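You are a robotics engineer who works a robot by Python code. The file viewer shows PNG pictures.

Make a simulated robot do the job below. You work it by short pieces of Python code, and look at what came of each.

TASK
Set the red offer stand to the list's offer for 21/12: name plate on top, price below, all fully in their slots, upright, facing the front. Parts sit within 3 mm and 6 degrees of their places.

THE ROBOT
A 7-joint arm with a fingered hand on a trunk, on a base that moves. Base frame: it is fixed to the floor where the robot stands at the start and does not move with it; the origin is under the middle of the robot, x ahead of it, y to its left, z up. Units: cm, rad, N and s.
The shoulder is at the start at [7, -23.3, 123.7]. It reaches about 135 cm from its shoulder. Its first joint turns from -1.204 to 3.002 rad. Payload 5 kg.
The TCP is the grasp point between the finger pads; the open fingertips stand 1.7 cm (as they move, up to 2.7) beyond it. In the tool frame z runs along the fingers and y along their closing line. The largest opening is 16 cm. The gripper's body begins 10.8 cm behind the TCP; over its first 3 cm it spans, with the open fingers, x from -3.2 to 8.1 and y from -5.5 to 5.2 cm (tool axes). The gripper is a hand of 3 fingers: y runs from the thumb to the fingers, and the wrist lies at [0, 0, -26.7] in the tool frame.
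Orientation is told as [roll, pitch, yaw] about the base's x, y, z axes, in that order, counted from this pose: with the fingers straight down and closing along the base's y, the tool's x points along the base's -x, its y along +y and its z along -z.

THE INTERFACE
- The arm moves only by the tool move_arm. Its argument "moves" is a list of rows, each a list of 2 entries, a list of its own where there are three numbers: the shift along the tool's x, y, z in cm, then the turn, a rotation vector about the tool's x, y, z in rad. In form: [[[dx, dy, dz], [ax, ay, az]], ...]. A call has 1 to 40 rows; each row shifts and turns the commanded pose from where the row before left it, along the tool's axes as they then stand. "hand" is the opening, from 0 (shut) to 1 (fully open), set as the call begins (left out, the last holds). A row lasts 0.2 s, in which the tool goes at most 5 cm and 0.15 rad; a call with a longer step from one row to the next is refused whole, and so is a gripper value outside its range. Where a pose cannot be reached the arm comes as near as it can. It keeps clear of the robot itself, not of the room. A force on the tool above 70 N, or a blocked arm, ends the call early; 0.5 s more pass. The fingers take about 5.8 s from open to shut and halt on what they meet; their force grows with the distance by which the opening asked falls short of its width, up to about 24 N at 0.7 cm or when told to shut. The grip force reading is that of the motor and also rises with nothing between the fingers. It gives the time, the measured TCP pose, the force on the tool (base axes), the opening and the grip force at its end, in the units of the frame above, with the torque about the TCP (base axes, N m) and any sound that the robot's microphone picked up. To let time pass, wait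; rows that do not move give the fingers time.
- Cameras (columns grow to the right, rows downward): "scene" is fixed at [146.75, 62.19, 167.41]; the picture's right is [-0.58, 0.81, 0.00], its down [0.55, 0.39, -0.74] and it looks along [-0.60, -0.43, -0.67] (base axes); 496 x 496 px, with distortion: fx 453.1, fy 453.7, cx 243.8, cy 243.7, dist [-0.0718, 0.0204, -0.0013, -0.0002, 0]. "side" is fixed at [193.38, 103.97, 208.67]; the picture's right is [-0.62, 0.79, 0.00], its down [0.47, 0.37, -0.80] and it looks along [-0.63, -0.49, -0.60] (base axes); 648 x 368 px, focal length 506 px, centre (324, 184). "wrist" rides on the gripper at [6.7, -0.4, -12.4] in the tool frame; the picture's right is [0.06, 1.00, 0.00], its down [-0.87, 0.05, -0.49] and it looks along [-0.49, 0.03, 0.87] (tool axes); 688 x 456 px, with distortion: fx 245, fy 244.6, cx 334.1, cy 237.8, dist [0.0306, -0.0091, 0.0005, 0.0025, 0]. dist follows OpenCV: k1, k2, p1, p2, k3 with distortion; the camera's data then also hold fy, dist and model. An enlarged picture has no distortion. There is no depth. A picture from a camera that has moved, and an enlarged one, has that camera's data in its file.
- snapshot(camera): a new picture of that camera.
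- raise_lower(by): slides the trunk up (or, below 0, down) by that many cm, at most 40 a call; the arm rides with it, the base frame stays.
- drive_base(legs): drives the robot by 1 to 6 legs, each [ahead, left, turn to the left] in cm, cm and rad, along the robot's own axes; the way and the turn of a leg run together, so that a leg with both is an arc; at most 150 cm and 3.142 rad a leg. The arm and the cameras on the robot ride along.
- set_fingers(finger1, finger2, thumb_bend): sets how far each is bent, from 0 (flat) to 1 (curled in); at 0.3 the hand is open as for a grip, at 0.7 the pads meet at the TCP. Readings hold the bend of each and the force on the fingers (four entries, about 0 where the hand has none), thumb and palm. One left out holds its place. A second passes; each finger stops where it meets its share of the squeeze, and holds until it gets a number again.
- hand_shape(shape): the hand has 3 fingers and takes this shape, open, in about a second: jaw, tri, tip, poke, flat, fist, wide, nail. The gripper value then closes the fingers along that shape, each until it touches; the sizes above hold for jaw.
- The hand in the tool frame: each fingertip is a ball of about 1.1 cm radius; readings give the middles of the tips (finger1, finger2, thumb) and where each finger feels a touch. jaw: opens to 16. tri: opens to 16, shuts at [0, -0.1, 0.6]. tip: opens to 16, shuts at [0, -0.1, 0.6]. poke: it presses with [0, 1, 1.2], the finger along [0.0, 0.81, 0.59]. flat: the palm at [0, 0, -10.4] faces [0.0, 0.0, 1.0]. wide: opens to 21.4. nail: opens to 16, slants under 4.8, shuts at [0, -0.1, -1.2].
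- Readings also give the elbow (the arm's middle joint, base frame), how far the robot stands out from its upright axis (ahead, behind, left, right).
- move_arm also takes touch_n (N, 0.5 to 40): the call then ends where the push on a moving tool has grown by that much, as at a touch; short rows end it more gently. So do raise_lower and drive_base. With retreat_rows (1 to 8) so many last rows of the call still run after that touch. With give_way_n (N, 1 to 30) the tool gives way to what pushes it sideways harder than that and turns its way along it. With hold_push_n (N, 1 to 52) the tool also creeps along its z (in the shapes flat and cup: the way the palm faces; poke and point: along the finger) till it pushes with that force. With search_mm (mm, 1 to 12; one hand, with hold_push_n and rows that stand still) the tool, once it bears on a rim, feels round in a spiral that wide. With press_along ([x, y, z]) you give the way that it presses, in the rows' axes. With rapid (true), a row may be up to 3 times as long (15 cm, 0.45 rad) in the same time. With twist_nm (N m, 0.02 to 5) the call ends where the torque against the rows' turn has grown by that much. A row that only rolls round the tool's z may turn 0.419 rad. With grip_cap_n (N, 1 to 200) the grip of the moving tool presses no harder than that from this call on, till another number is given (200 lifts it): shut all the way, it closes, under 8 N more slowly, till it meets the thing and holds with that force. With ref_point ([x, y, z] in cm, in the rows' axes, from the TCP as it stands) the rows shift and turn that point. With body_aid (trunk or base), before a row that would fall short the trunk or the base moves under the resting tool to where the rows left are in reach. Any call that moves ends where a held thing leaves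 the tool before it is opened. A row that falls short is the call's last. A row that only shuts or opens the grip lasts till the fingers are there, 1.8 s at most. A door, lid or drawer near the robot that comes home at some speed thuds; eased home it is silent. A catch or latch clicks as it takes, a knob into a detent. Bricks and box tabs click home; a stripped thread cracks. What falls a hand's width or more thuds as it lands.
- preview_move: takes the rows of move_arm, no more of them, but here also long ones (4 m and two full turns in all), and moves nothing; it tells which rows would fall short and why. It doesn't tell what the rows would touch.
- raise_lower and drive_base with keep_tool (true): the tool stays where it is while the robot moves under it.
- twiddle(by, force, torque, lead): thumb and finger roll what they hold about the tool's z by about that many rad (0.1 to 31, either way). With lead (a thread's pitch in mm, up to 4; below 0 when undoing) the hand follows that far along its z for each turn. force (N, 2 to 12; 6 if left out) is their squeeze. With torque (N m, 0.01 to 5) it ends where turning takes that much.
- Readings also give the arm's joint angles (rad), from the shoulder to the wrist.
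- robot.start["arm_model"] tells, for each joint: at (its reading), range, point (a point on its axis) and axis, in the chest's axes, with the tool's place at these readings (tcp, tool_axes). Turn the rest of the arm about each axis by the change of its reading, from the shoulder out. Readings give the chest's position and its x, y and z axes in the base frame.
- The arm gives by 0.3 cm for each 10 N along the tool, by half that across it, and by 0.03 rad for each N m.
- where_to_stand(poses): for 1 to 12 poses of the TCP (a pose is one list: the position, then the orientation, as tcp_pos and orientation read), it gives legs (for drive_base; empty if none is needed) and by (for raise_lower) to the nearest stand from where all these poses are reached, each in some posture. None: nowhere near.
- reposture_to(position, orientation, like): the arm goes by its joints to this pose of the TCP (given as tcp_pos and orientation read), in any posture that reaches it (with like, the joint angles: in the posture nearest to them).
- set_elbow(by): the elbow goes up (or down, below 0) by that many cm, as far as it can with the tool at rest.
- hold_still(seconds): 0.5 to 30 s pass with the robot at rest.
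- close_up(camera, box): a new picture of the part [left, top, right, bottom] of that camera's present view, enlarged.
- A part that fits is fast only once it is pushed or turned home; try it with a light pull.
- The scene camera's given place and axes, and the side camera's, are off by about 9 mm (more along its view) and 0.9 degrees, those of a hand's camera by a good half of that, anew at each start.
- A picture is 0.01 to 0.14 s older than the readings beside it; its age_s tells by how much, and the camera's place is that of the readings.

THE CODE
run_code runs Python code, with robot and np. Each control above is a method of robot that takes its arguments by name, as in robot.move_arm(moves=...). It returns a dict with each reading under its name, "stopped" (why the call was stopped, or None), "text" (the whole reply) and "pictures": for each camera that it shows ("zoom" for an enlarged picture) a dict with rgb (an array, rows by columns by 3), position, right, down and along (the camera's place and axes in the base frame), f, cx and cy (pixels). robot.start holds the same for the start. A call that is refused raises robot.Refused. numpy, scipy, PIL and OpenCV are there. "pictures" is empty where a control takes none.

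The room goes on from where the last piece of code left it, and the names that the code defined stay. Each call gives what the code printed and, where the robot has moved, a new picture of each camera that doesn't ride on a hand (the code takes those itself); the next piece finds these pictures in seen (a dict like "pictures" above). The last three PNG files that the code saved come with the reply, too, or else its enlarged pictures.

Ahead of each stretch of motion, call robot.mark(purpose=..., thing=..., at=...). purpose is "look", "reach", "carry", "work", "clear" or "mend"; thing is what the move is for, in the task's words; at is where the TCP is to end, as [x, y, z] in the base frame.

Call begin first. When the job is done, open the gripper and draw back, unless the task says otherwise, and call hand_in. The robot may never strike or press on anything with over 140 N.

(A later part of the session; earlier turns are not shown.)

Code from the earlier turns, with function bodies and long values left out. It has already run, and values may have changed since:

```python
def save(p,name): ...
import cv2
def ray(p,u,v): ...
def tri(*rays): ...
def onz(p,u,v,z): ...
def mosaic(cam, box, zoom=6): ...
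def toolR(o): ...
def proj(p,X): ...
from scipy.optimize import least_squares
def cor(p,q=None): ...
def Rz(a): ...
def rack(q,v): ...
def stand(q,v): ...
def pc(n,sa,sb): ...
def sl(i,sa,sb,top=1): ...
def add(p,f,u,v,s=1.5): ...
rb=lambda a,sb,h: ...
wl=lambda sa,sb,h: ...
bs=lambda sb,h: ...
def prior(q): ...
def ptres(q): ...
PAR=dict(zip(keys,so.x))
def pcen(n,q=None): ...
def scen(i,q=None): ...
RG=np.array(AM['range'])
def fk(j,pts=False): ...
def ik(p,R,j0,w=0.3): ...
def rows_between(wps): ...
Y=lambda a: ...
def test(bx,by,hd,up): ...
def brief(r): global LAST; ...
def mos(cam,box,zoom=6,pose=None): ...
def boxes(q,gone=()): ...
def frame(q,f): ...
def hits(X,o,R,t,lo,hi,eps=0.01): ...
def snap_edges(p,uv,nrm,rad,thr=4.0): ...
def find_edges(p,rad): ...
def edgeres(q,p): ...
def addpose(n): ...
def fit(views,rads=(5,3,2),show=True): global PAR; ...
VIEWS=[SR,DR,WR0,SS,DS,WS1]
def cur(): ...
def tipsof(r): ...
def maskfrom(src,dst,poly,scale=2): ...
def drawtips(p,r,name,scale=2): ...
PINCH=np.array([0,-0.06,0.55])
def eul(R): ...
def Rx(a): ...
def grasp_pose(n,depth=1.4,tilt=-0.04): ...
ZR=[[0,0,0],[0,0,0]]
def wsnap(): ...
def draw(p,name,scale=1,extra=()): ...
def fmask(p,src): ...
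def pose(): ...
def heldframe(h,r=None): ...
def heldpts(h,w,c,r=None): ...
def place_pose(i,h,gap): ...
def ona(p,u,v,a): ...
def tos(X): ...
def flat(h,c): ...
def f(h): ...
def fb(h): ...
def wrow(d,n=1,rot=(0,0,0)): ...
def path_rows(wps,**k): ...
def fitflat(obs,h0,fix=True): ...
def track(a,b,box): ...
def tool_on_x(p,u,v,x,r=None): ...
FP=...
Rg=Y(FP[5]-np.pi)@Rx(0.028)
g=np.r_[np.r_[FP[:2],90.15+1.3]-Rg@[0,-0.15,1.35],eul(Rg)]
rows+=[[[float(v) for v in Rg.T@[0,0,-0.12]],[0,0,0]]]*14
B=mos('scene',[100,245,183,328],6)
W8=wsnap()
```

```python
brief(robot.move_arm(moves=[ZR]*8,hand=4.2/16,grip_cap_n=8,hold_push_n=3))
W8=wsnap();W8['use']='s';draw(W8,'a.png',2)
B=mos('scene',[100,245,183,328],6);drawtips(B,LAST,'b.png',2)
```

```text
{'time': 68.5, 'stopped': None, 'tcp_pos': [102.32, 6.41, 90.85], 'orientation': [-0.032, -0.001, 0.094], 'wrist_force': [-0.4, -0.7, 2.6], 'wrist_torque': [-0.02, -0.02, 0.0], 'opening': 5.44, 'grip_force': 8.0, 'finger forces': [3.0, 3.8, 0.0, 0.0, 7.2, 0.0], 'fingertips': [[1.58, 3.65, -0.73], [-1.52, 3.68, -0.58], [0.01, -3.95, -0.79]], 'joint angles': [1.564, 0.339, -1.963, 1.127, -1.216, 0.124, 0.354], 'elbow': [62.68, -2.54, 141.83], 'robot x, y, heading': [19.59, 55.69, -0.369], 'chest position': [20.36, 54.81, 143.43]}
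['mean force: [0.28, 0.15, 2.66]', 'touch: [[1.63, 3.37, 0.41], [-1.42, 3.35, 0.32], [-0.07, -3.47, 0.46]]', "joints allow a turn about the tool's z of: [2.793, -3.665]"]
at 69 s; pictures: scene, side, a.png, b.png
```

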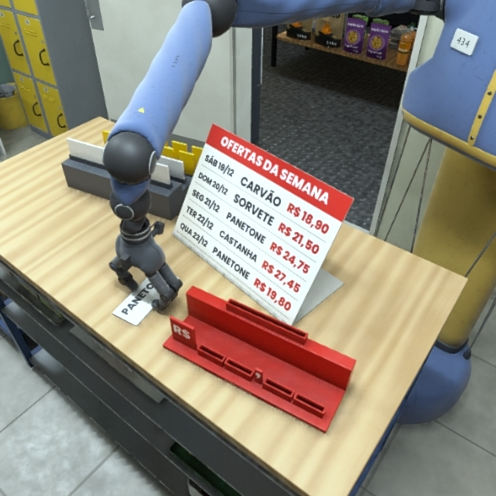

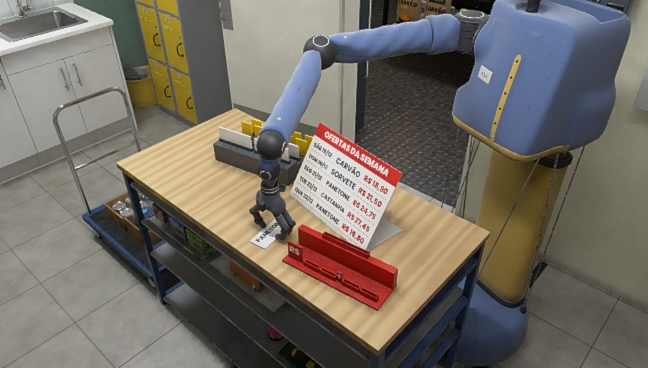

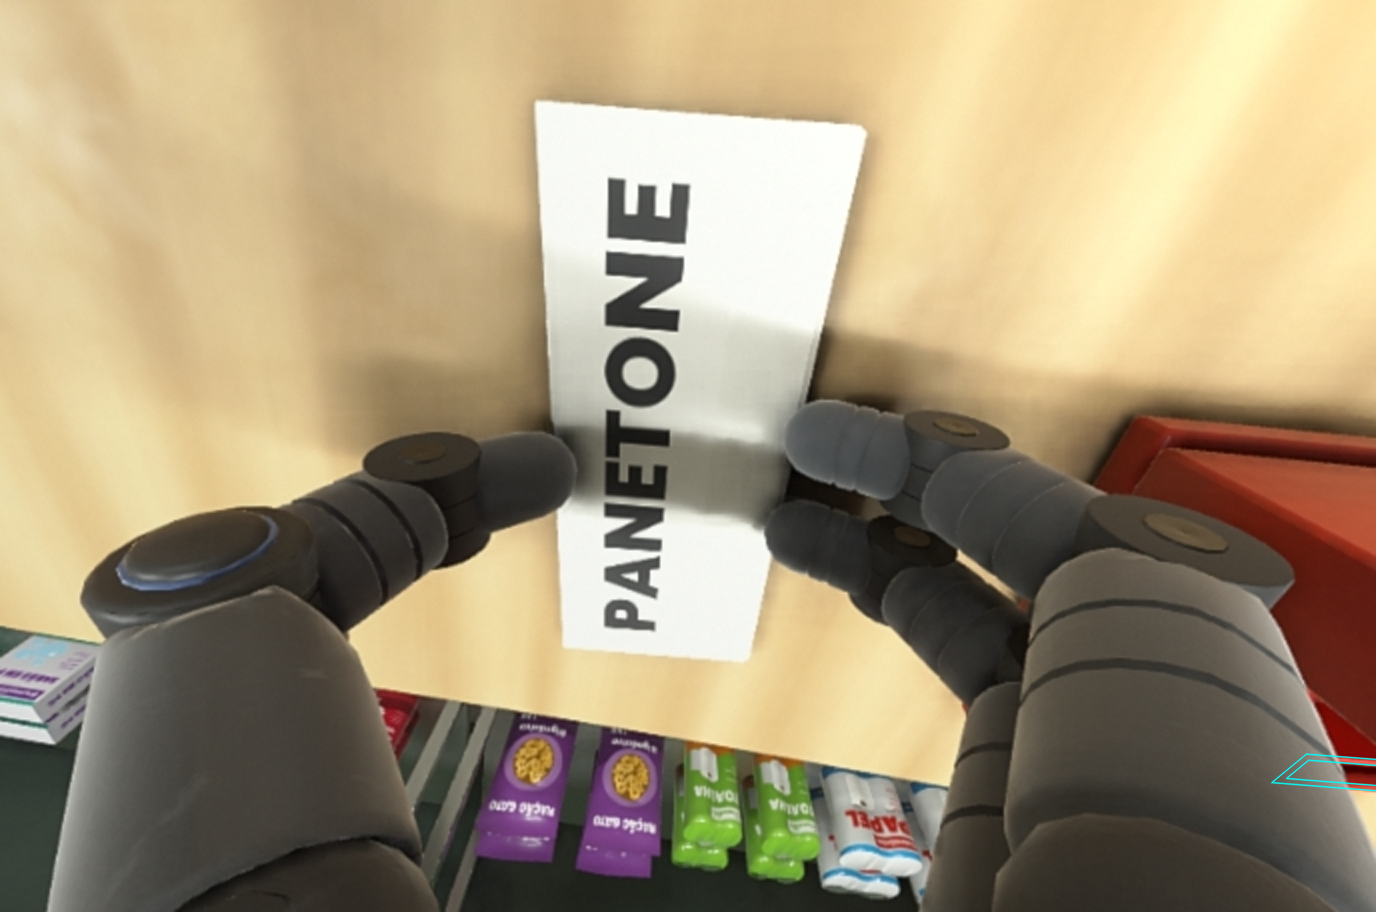

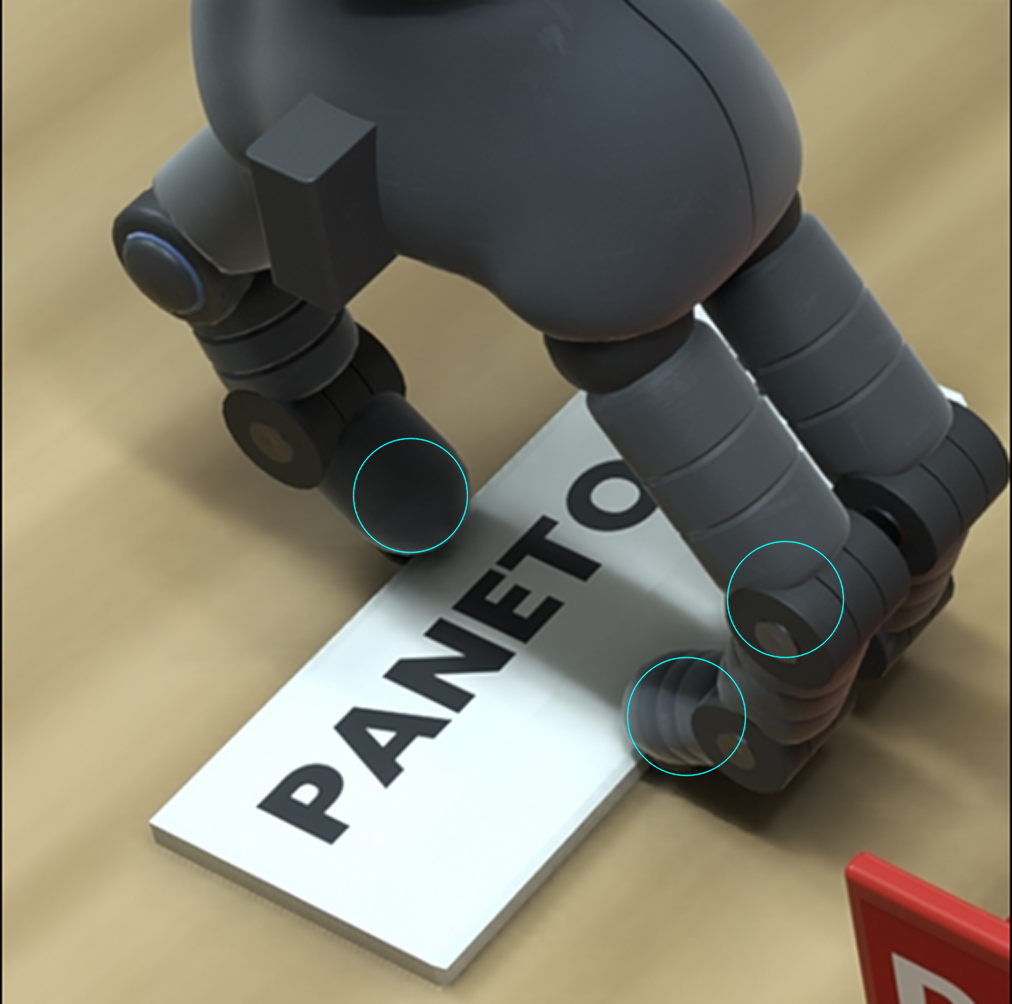

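```python
WA0=W8
brief(robot.move_arm(moves=wrow([0,0,1.2],4)))
W8=wsnap();W8['use']='s';draw(W8,'a.png',2)
BX=[(255,40,445,130),(270,270,395,345)]
print([track(WA0,W8,b) for b in [(292,80,358,170),(292,260,340,322)]])
```

```text
{'time': 69.8, 'stopped': None, 'tcp_pos': [102.25, 6.33, 91.96], 'orientation': [-0.03, -0.002, 0.095], 'wrist_force': [0.2, -0.1, -0.4], 'wrist_torque': [-0.01, 0.0, 0.0], 'opening': 5.43, 'grip_force': 7.7, 'finger forces': [3.2, 3.2, 0.0, 0.0, 6.5, 0.0], 'fingertips': [[1.58, 3.65, -0.73], [-1.52, 3.68, -0.58], [0.01, -3.95, -0.79]], 'joint angles': [1.574, 0.344, -1.957, 1.136, -1.229, 0.127, 0.356], 'elbow': [62.62, -2.64, 142.34], 'robot x, y, heading': [19.59, 55.69, -0.369], 'chest position': [20.37, 54.78, 143.43]}
['touch: [[1.63, 3.27, 0.37], [-1.37, 3.32, 0.43], [-0.08, -3.52, 0.47]]', "joints allow a turn about the tool's z of: [2.793, -3.665]"]
[(array([0.01, 0.02]), 1.0), (array([ 0.08, -0.23]), 0.998)]
at 70 s; pictures: scene, side, a.png
```

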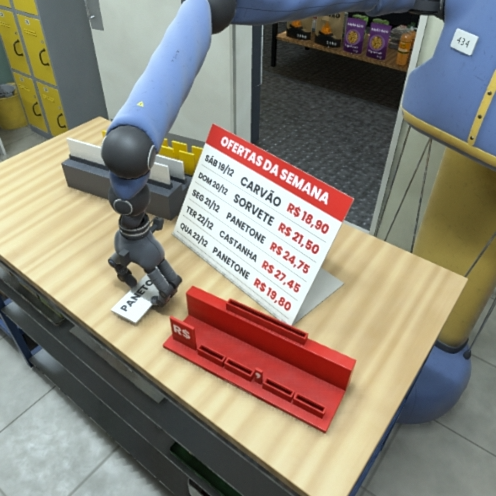

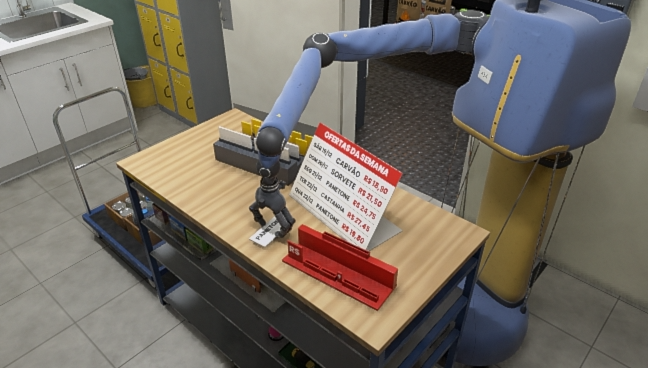

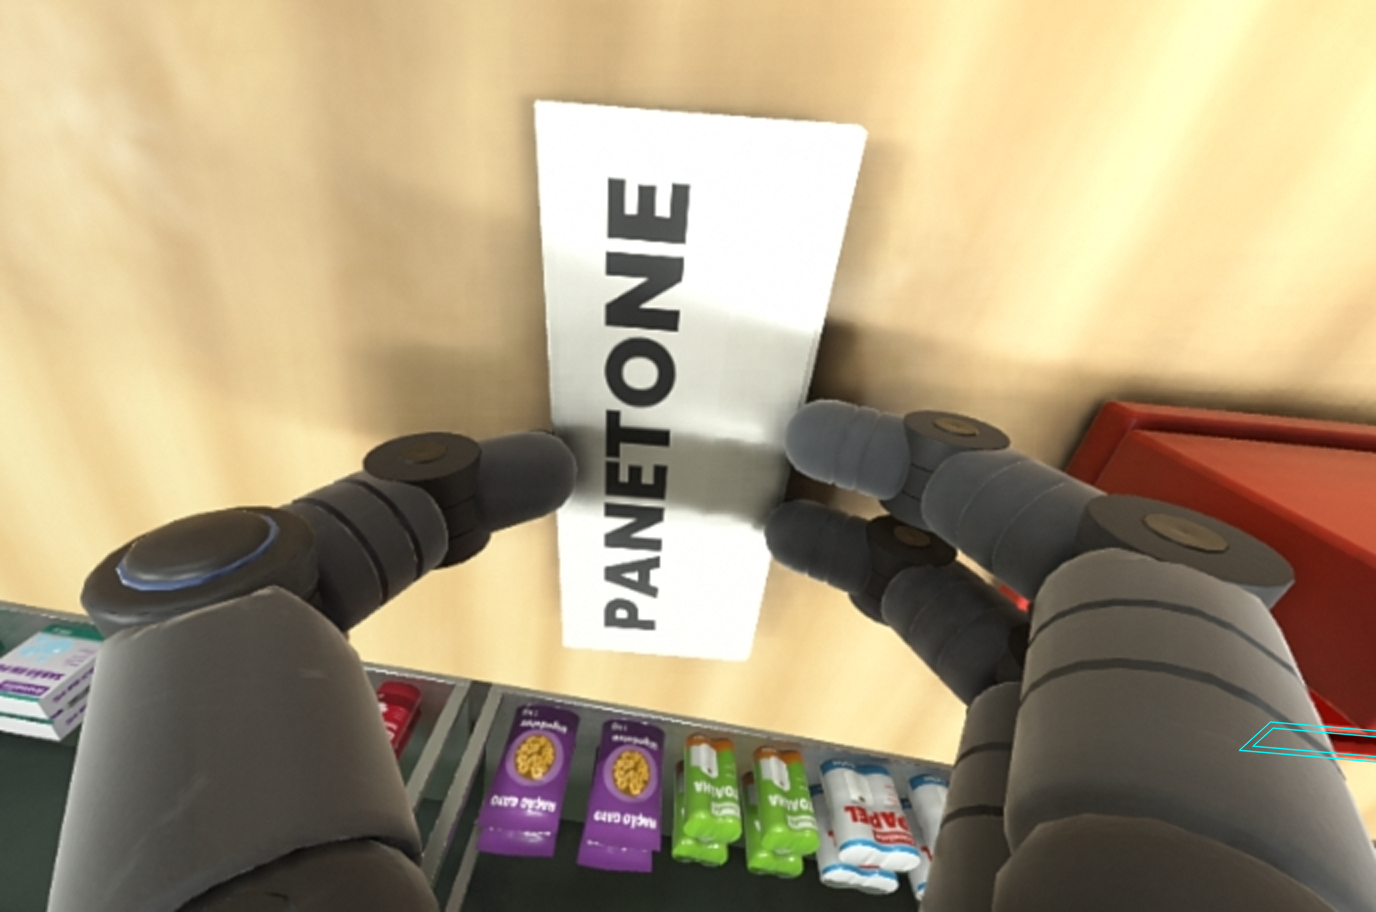

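```python
BR=stand(PAR,[4.35,-14.9,PAR['hw']]);c=pose()
zt=BR[2]+0.7
robot.mark(purpose='mend',thing='PANETONE name plate (lay it raised to regrip it by its faces)',at=[float(BR[0]),float(BR[1]),float(zt)])
g=np.r_[BR[:2],zt+0.6,c[3],c[4],PAR['syaw']]
rows,Pz=path_rows([np.r_[c[0]+0.8,c[1]+3.5,zt-0.5,c[3:]],np.r_[c[0]+1.4,c[1]+7.5,zt+1.1,c[3:]],g],vmax=1.1,acc=0.3);print(len(rows))
brief(robot.move_arm(moves=rows))
W8=wsnap();W8['use']='s';draw(W8,'a.png',2)
print([track(WA0,W8,b) for b in [(292,80,358,170),(292,260,340,322)]])
```

```text
21
{'time': 74.6, 'stopped': None, 'tcp_pos': [104.77, 21.45, 99.97], 'orientation': [-0.026, 0.002, 0.069], 'wrist_force': [-1.2, -0.9, -1.0], 'wrist_torque': [0.01, 0.03, 0.03], 'opening': 5.48, 'grip_force': 7.9, 'finger forces': [2.9, 3.2, 0.0, 0.0, 6.1, 0.1], 'fingertips': [[1.52, 3.64, -0.59], [-1.52, 3.68, -0.58], [0.01, -3.95, -0.79]], 'joint angles': [1.696, 0.182, -1.995, 1.215, -1.25, 0.225, 0.611], 'elbow': [67.13, 4.89, 148.84], 'robot x, y, heading': [19.59, 55.69, -0.369], 'chest position': [20.46, 54.93, 143.53]}
['touch: [[1.57, 3.29, 0.42], [-1.35, 3.29, 0.32], [-0.09, -3.46, 0.51]]', "joints allow a turn about the tool's z of: [2.443, -3.84]"]
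[(array([ 0.87, -0.23]), 0.996), (array([0.36, 0.29]), 0.995)]
at 75 s; pictures: scene, side, a.png
```

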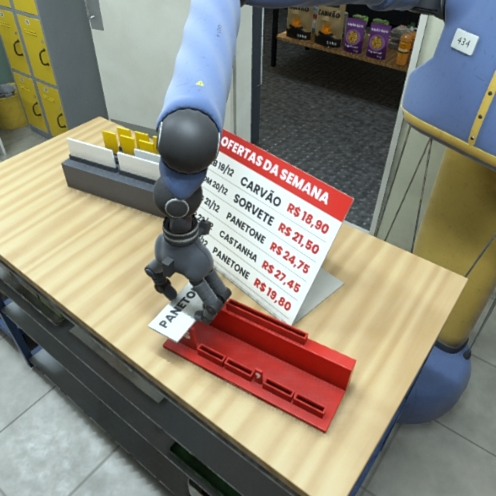

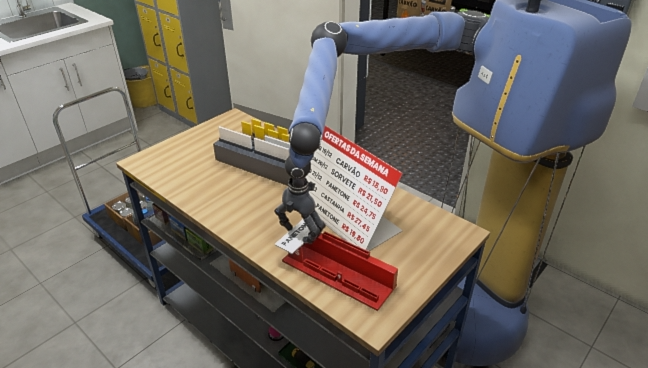

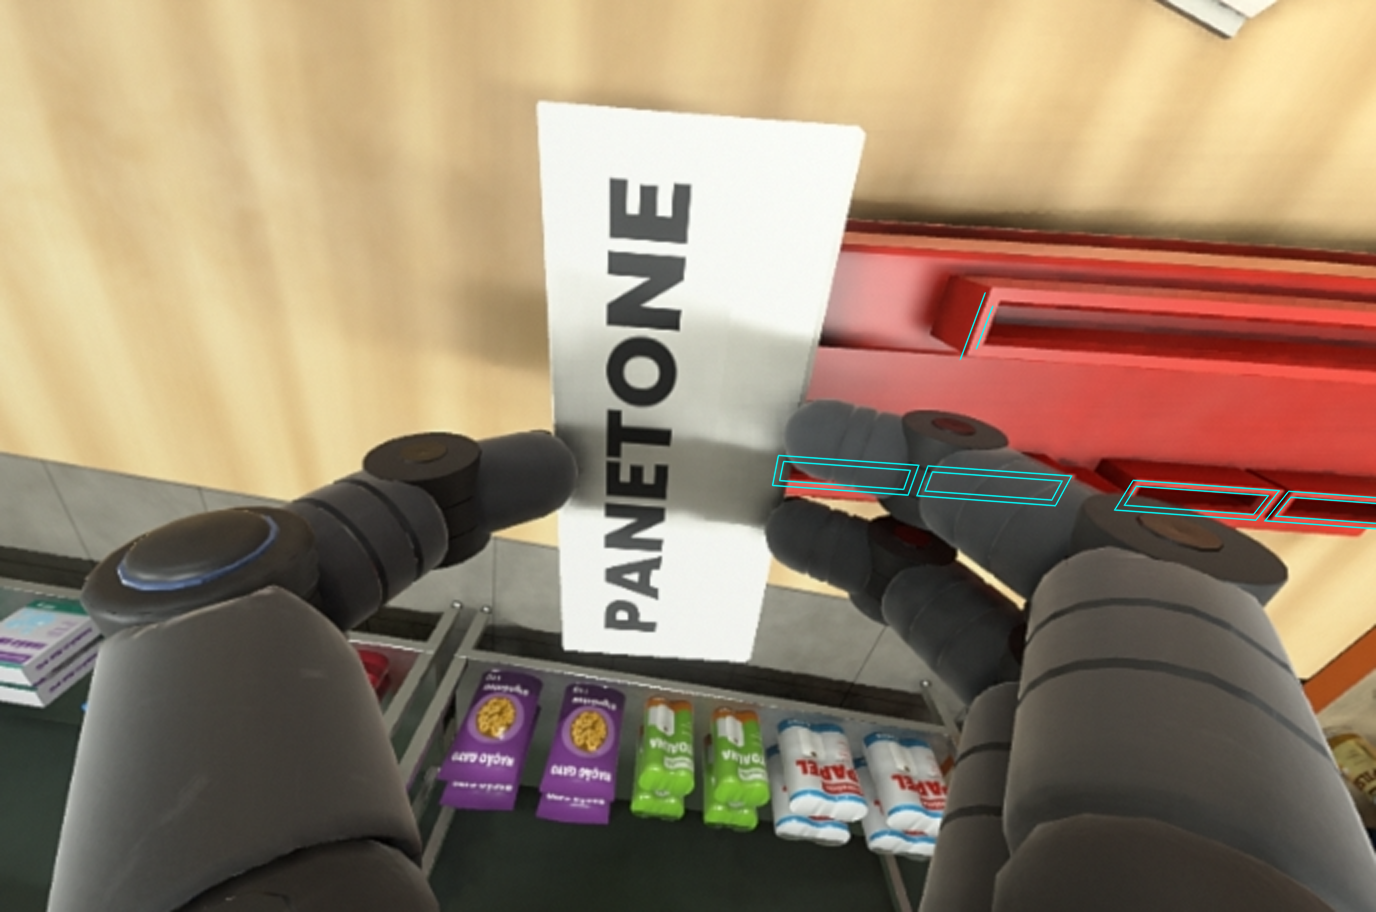

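```python
addpose('pF');WS9=mos('wrist',[450,120,688,280],3,'pF');WS9['use']='s'
WS9['mask']=[maskfrom(W8,WS9,[(780,395),(900,400),(1010,420),(1120,490),(1290,530),(1376,640),(1376,912),(760,912)])]
r=robot.move_arm(moves=wrow([0,0,-0.7],6),touch_n=2);brief(r)
brief(robot.move_arm(moves=[ZR]+wrow([0,0,0.6],3)+wrow([0,0,2.4],4),hand=7.8/16))
W8=wsnap();W8['use']='s';draw(W8,'a.png',2)
B=mos('scene',[135,265,235,365],6);B['use']='s';draw(B,'b.png',1.5)
```

```text
{'time': 76.6, 'stopped': "stopped in row 6: the force on the tool changed by as much as was asked; the commanded pose now lies on the row's line, as far along as the tool got", 'tcp_pos': [104.7, 21.65, 99.39], 'orientation': [-0.028, 0.002, 0.069], 'wrist_force': [-0.4, -0.4, 0.3], 'wrist_torque': [0.03, -0.04, 0.0], 'opening': 5.48, 'grip_force': 8.1, 'finger forces': [3.3, 3.0, 0.1, 0.0, 6.0, 0.0], 'fingertips': [[1.55, 3.72, -0.71], [-1.52, 3.68, -0.58], [0.01, -3.95, -0.79]], 'joint angles': [1.689, 0.182, -1.995, 1.215, -1.246, 0.22, 0.611], 'elbow': [67.15, 4.85, 148.25], 'robot x, y, heading': [19.59, 55.69, -0.369], 'chest position': [20.47, 54.93, 143.53]}
['touch: [[1.6, 3.26, 0.4], [-1.43, 3.3, 0.43], [-0.17, -3.41, 0.49]]', "joints allow a turn about the tool's z of: [2.443, -3.84]", "stopped in row 6: the force on the tool changed by as much as was asked; the commanded pose now lies on the row's line, as far along as the tool got"]
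{'time': 79.8, 'stopped': None, 'tcp_pos': [104.79, 21.27, 102.52], 'orientation': [-0.028, -0.001, 0.068], 'wrist_force': [-0.2, -0.9, -0.9], 'wrist_torque': [0.02, 0.07, 0.0], 'opening': 7.82, 'grip_force': 0.0, 'finger forces': [0.0, 0.0, 0.0, 0.0, 0.0, 0.1], 'fingertips': [[1.51, 4.98, 0.63], [-1.53, 4.91, 0.55], [0.05, -5.05, 0.48]], 'joint angles': [1.719, 0.188, -1.977, 1.229, -1.276, 0.234, 0.611], 'elbow': [66.83, 4.45, 150.19], 'robot x, y, heading': [19.59, 55.69, -0.369], 'chest position': [20.44, 54.94, 143.53]}
["joints allow a turn about the tool's z of: [2.443, -3.84]"]
at 80 s; pictures: scene, side, a.png, b.png
```

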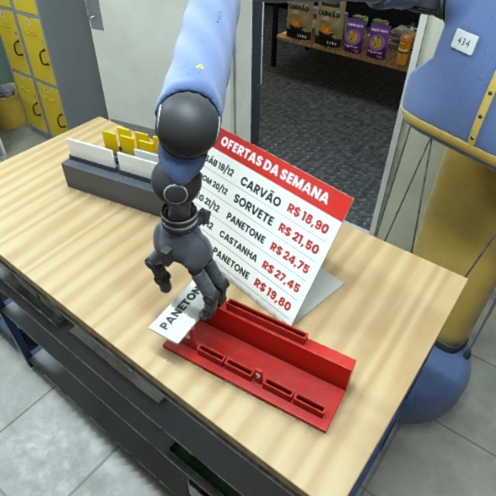

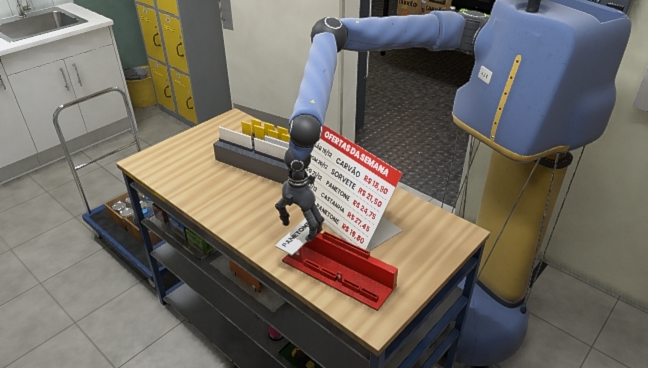

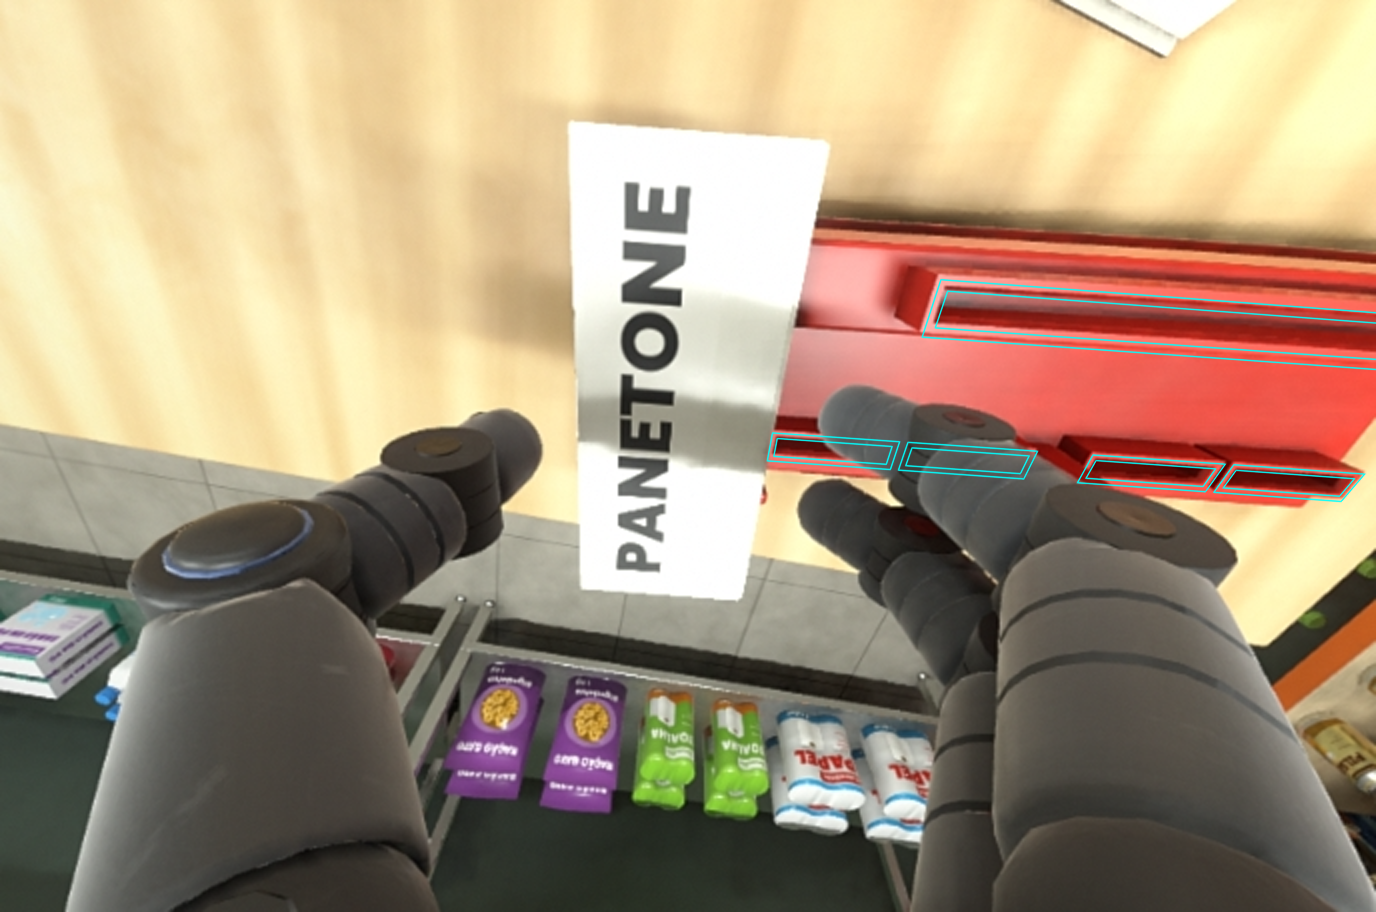

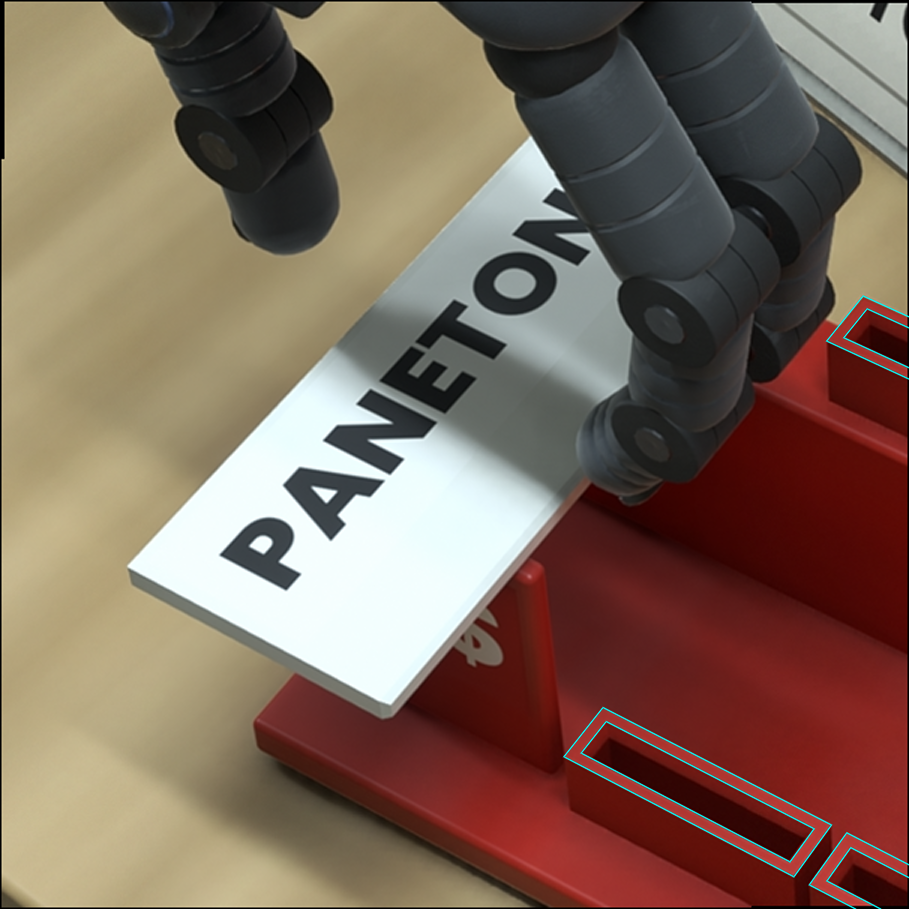

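```python
addpose('pG');WS10=mos('wrist',[380,110,688,270],3,'pG');WS10['use']='s';WS10['sig']=2
WS10['mask']=[maskfrom(W8,WS10,[(810,380),(900,380),(1020,415),(1090,482),(1240,520),(1376,700),(1376,912),(700,912),(700,100),(835,130)])]
W8['pose']='pG'
add(W8,sl(0,-1,-1),939/2,277/2,0.7);add(W8,sl(0,1,-1),922/2,332/2,0.7);add(W8,sl(4,-1,1),1362/2,471/2,1)
VIEWS.append(WS10);fit(VIEWS,rads=(7,4,2.5),show=False);draw(WS10,'a.png');print(scen(0),PAR['syaw'],[round(PAR[f'wrist{i}'],2) for i in range(6)])
FP=fitflat([(W8,(8,3.4,.3),568/2,121/2),(W8,(8,-3.4,.3),829/2,141/2),(W8,(-8,3.4,.3),580/2,589/2),(W8,(-8,-3.4,.3),742/2,601/2),(B,(-8,3.4,.3),127/1.5,568/1.5),(B,(-8,-3.22,.3),378/1.5,703/1.5)],[104.7,21.3,99,0,0,3.2],fix=False)
print(tos(FP[:3]))
def simulate(Pz):
    j=np.array(LAST['joint angles']);C=np.array(LAST['chest axes']).T;t=np.array(LAST['chest position']);out=[]
    for p in Pz:
        pt=C.T@(p[:3]-t);Rt=C.T@toolR(p[3:]);j0=j.copy()
        def f(j):
            a,b=fk(j);return np.r_[a-pt,50*cv2.Rodrigues(b@Rt.T)[0].ravel(),0.5*(j-j0)]
        s=least_squares(f,np.clip(j0,RG[:,0]+1e-3,RG[:,1]-1e-3),bounds=(RG[:,0],RG[:,1]));j=s.x
        out.append((j,fk(j,True)[2]@C.T+t,np.linalg.norm(s.fun[:6])))
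    return out
LT=np.linspace([67.6,-0.4,116.5],[76.3,40.4,116.5],30)
def listgap(P):
    A=np.r_[np.linspace(P[1],P[3],30),np.linspace(P[3],P[4],30),np.linspace(P[4],P[5],5)]
    return np.linalg.norm(A[:,None]-LT[None],axis=2).min()
for pitch in (0.2,0.35):
    Rh=Y(FP[5]-np.pi)@Rx(-(np.pi/2-pitch));e=flat(FP,(0,3.4-2.5,0))[0]-Rh@PINCH
    g=np.r_[e,eul(Rh)];pre=np.r_[flat(FP,(0,3.4+3,0.2))[0],eul(Rh)]
    rows,Pz=path_rows([np.r_[flat(FP,(0,7.5,3.5))[0],0.7,0,g[5]],pre,g],vmax=2,wmax=0.1,acc=0.6)
    print(pitch,g,robot.preview_move(moves=rows)['text'])
    for j,P,e in simulate(Pz)[::-1][:21:5]: print(j,P[3],P[4],P[5],round(e,2),listgap(P).round(1))
```

```text
{'pA': array([-0.01,  0.  ,  0.  , -0.02, -0.15, -0.05]), 'pB': array([-0.  ,  0.01,  0.01, -0.04, -0.17,  0.08]), 'pC': array([-0.02,  0.05,  0.05,  0.16, -0.13, -0.05]), 'pD': array([-0.04, -0.02, -0.03,  0.07,  0.07,  0.07]), 'pE': array([ 0.,  0., -0.,  0.,  0.,  0.]), 'pF': array([ 0., -0.,  0.,  0.,  0.,  0.]), 'pG': array([ 0.06,  0.04, -0.03, -0.08,  0.03, -0.03])}
[(594, 0.2), (471, 0.18), (577, 0.19), (410, 0.08), (319, 0.13), (306, 0.08), (545, 0.24), (438, 0.17), (229, 0.13)]
[ 99.31  35.82 100.7 ] 0.06936960960917678 [np.float64(-0.19), np.float64(0.02), np.float64(0.09), np.float64(-0.37), np.float64(-0.39), np.float64(-0.49)]
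[104.785, 21.173, 98.938, -0.004, 0.004, 3.206] [ 0.01  0.61  0.48  0.33  0.34 -0.86 -0.26 -0.56 -1.16 -0.21  0.97 -0.33 -0.    0.  ]
[  4.44 -14.99   8.53]
0.2 [104.88  19.75  99.1    1.37   0.     0.06] every row is in reach
fingertips at the last pose, as now bent (base frame): [[103.3, 21.4, 103.7], [106.2, 21.6, 103.6], [104.9, 19.4, 93.9]]
[ 1.35  0.2  -2.02  0.49 -0.88  1.68  0.24] [ 65.61   4.01 129.39] [104.21  -3.65 113.12] [106.57  -6.33 104.4 ] 0.0 10.8
[ 1.4   0.21 -2.14  0.45 -0.84  1.69  0.26] [ 65.8    3.13 131.96] [104.19  -7.22 116.71] [106.86 -11.06 108.53] 0.01 13.5
[ 1.56  0.32 -1.94  0.8  -1.19  0.99  0.15] [ 63.81  -2.07 141.44] [105.1   -2.32 131.02] [106.43  -4.4  121.92] 0.0 23.3
[ 1.66  0.3  -1.92  1.12 -1.21  0.44  0.43] [ 64.29  -1.27 147.03] [103.7   11.75 137.5 ] [105.48  10.43 128.35] 0.0 28.7
0.35 [104.88  19.78  99.18   1.22   0.     0.06] every row is in reach
fingertips at the last pose, as now bent (base frame): [[103.2, 22.1, 103.5], [106.2, 22.3, 103.4], [104.9, 18.6, 94.1]]
[ 1.4   0.24 -1.99  0.59 -1.01  1.49  0.16] [ 65.37   2.2  132.45] [104.84  -2.85 117.29] [106.5   -5.22 108.33] 0.0 13.9
[ 1.46  0.24 -2.13  0.55 -0.96  1.53  0.18] [ 65.65   1.75 135.17] [104.85  -6.04 120.47] [106.77  -9.68 112.  ] 0.01 16.7
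[ 1.58  0.34 -1.91  0.89 -1.19  0.83  0.21] [ 63.31  -2.81 142.79] [104.7   -0.14 133.17] [106.26  -1.83 124.04] 0.0 24.7
[ 1.68  0.27 -1.94  1.16 -1.23  0.35  0.49] [ 65.27   0.33 148.16] [103.55  16.02 138.06] [105.21  14.55 128.91] 0.0 29.7
at 80 s; pictures: scene, side, a.png
```

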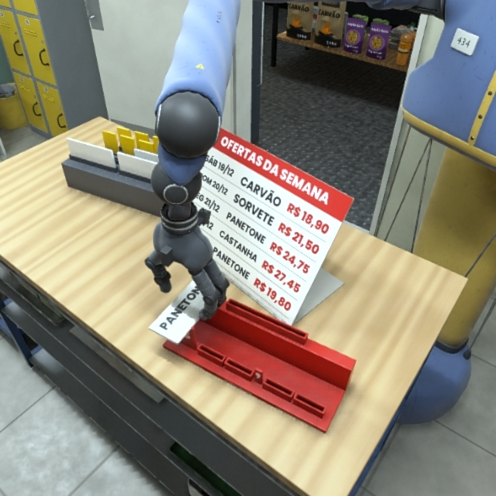

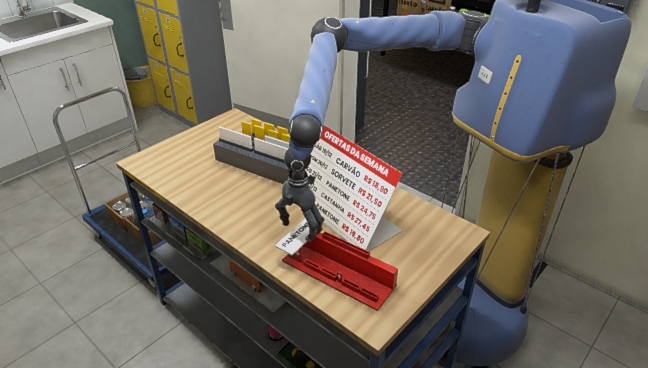

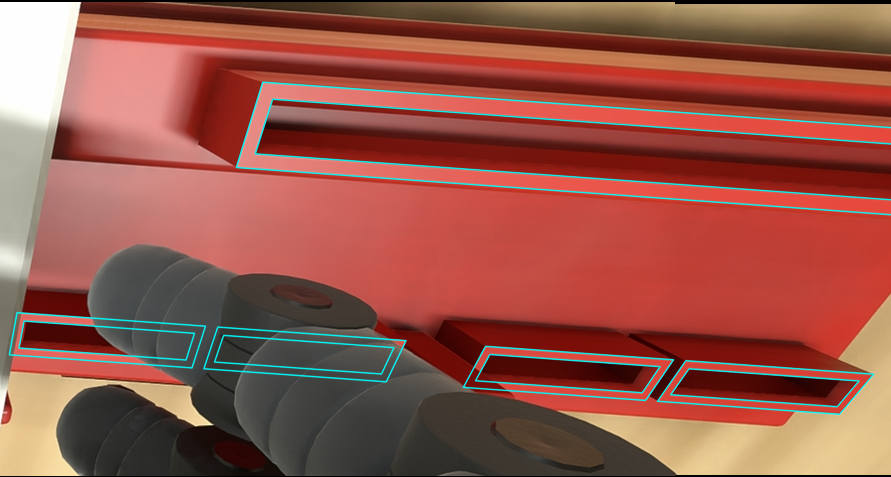

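```python
pitch=0.35
Rh=Y(FP[5]-np.pi)@Rx(-(np.pi/2-pitch))
pre=np.r_[flat(FP,(0,3.4+2.8,0.5))[0],eul(Rh)]
robot.mark(purpose='mend',thing='PANETONE name plate (regrip by its faces)',at=[104.9,19.8,99.1])
r=robot.hand_shape(shape='jaw');LAST=r
rows,Pz=path_rows([np.r_[flat(FP,(0,5.5,4.0))[0],0.75,0,pre[5]],pre],vmax=1.5,wmax=0.06,acc=0.6);print(len(rows))
brief(robot.move_arm(moves=rows,hand=0.19))
W8=wsnap();W8['use']='s';draw(W8,'a.png',2,fb(FP))
B=mos('side',[200,40,400,290],3);save(B,'b.png')
```

```text
23
{'time': 86.5, 'stopped': None, 'tcp_pos': [105.18, 15.28, 99.42], 'orientation': [1.218, -0.001, 0.069], 'wrist_force': [0.0, 0.7, -0.9], 'wrist_torque': [0.02, 0.01, -0.01], 'opening': 3.11, 'grip_force': 0.1, 'finger forces': [0.0, 0.0, 0.0, 0.0, 0.0, 0.1], 'fingertips': [[1.51, 2.46, 0.56], [-1.51, 2.57, 0.59], [0.01, -2.81, 0.49]], 'joint angles': [1.414, 0.211, -2.133, 0.487, -0.932, 1.646, 0.18], 'elbow': [65.6, 3.64, 132.94], 'robot x, y, heading': [19.59, 55.69, -0.369], 'chest position': [20.37, 54.75, 143.49]}
["joints allow a turn about the tool's z of: [2.967, -5.061]"]
at 86 s; pictures: scene, side, a.png, b.png
```

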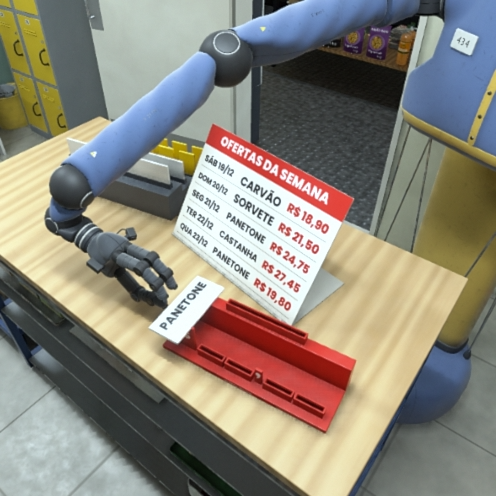

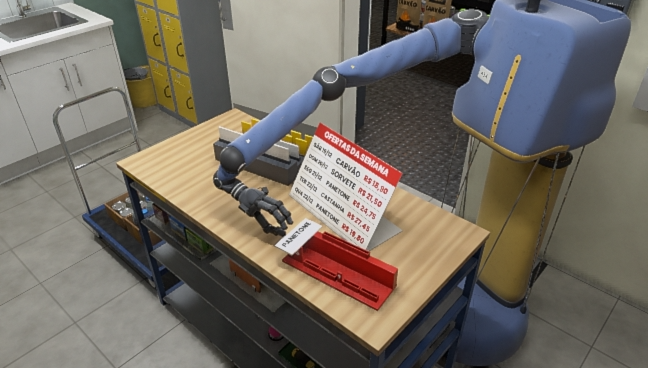

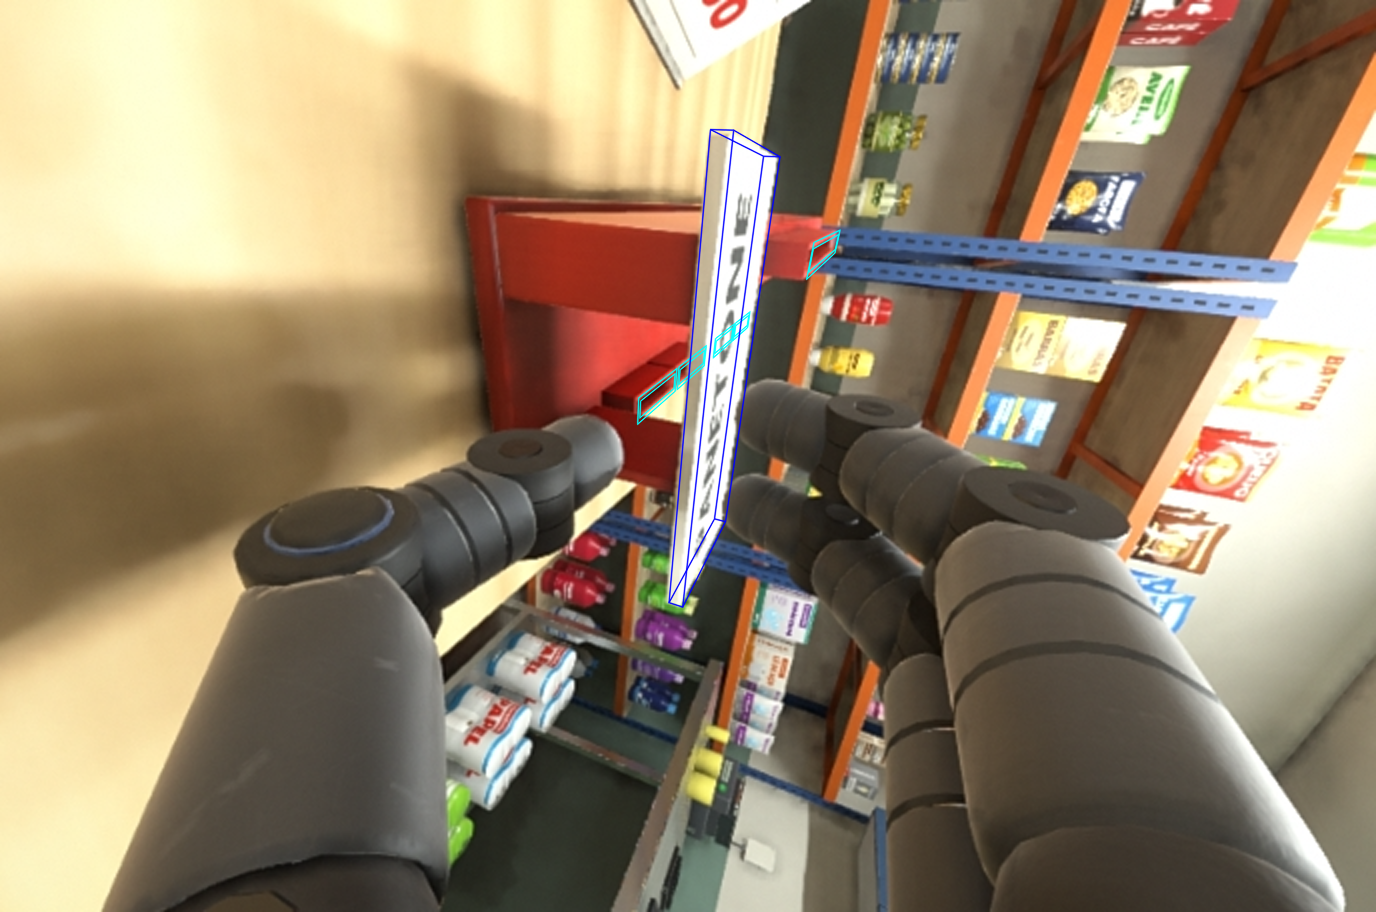

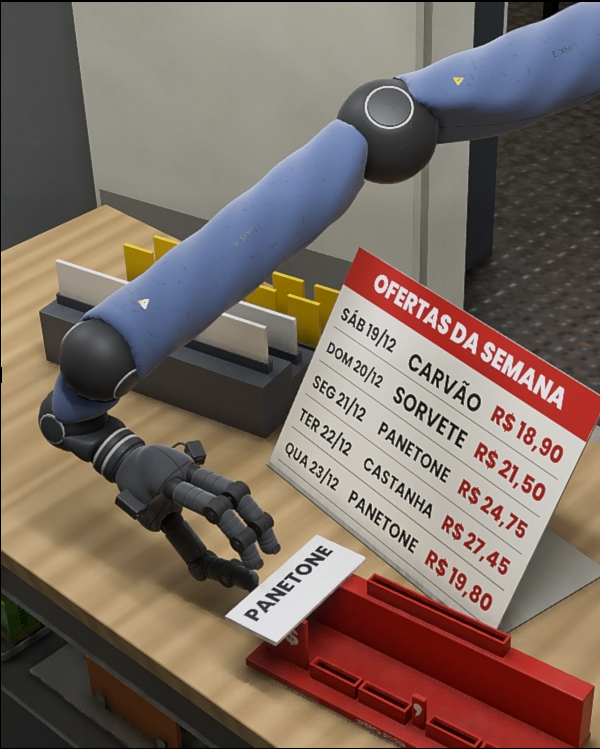

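```python
pitch=0.24
Rh=Y(FP[5]-np.pi)@Rx(-(np.pi/2-pitch));g=np.r_[flat(FP,(0,3.4-2.5,0.25))[0]-Rh@[0,0,0.55],eul(Rh)]
rows,Pz=path_rows([g],vmax=0.9,wmax=0.03,acc=0.3)
brief(robot.move_arm(moves=rows,hand=0.14))
W8=wsnap();W8['use']='s';draw(W8,'a.png',2,fb(FP))
if max(LAST['finger forces'])<0.5 and np.linalg.norm(LAST['wrist_force'])<2.5:
    brief(robot.move_arm(moves=[ZR],hand=0,grip_cap_n=18))
    W9=wsnap();W9['use']='s';draw(W9,'b.png',2,fb(FP))
```

```text
{'time': 88.1, 'stopped': None, 'tcp_pos': [104.79, 19.68, 99.04], 'orientation': [1.33, 0.0, 0.066], 'wrist_force': [-0.9, 0.1, 0.2], 'wrist_torque': [0.0, 0.01, -0.01], 'opening': 2.31, 'grip_force': 0.0, 'finger forces': [0.0, 0.0, 0.0, 0.0, 0.0, 0.0], 'fingertips': [[1.48, 2.22, 0.72], [-1.5, 2.18, 0.58], [-0.04, -2.26, 0.43]], 'joint angles': [1.37, 0.202, -2.03, 0.506, -0.986, 1.648, 0.145], 'elbow': [65.66, 4.0, 130.48], 'robot x, y, heading': [19.59, 55.69, -0.369], 'chest position': [20.37, 54.92, 143.45]}
["joints allow a turn about the tool's z of: [2.967, -5.236]"]
{'time': 90.0, 'stopped': None, 'tcp_pos': [104.79, 19.7, 99.09], 'orientation': [1.331, 0.002, 0.066], 'wrist_force': [0.1, 0.9, 1.2], 'wrist_torque': [0.11, 0.04, -0.01], 'opening': 0.29, 'grip_force': 17.8, 'finger forces': [9.5, 7.9, 0.0, 0.0, 15.9, 0.1], 'fingertips': [[1.48, 1.11, 0.5], [-1.52, 1.13, 0.59], [-0.01, -1.26, 0.36]], 'joint angles': [1.37, 0.202, -2.03, 0.504, -0.984, 1.651, 0.148], 'elbow': [65.67, 4.52, 130.64], 'robot x, y, heading': [19.59, 55.69, -0.369], 'chest position': [20.34, 54.93, 143.44]}
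['mean force: [-0.19, 0.08, 0.27]', 'touch: [[1.56, 0.34, 0.76], [-1.46, 0.29, 0.62], [0.01, -0.34, 0.24]]', "joints allow a turn about the tool's z of: [2.967, -5.236]"]
at 90 s; pictures: scene, side, a.png, b.png
```

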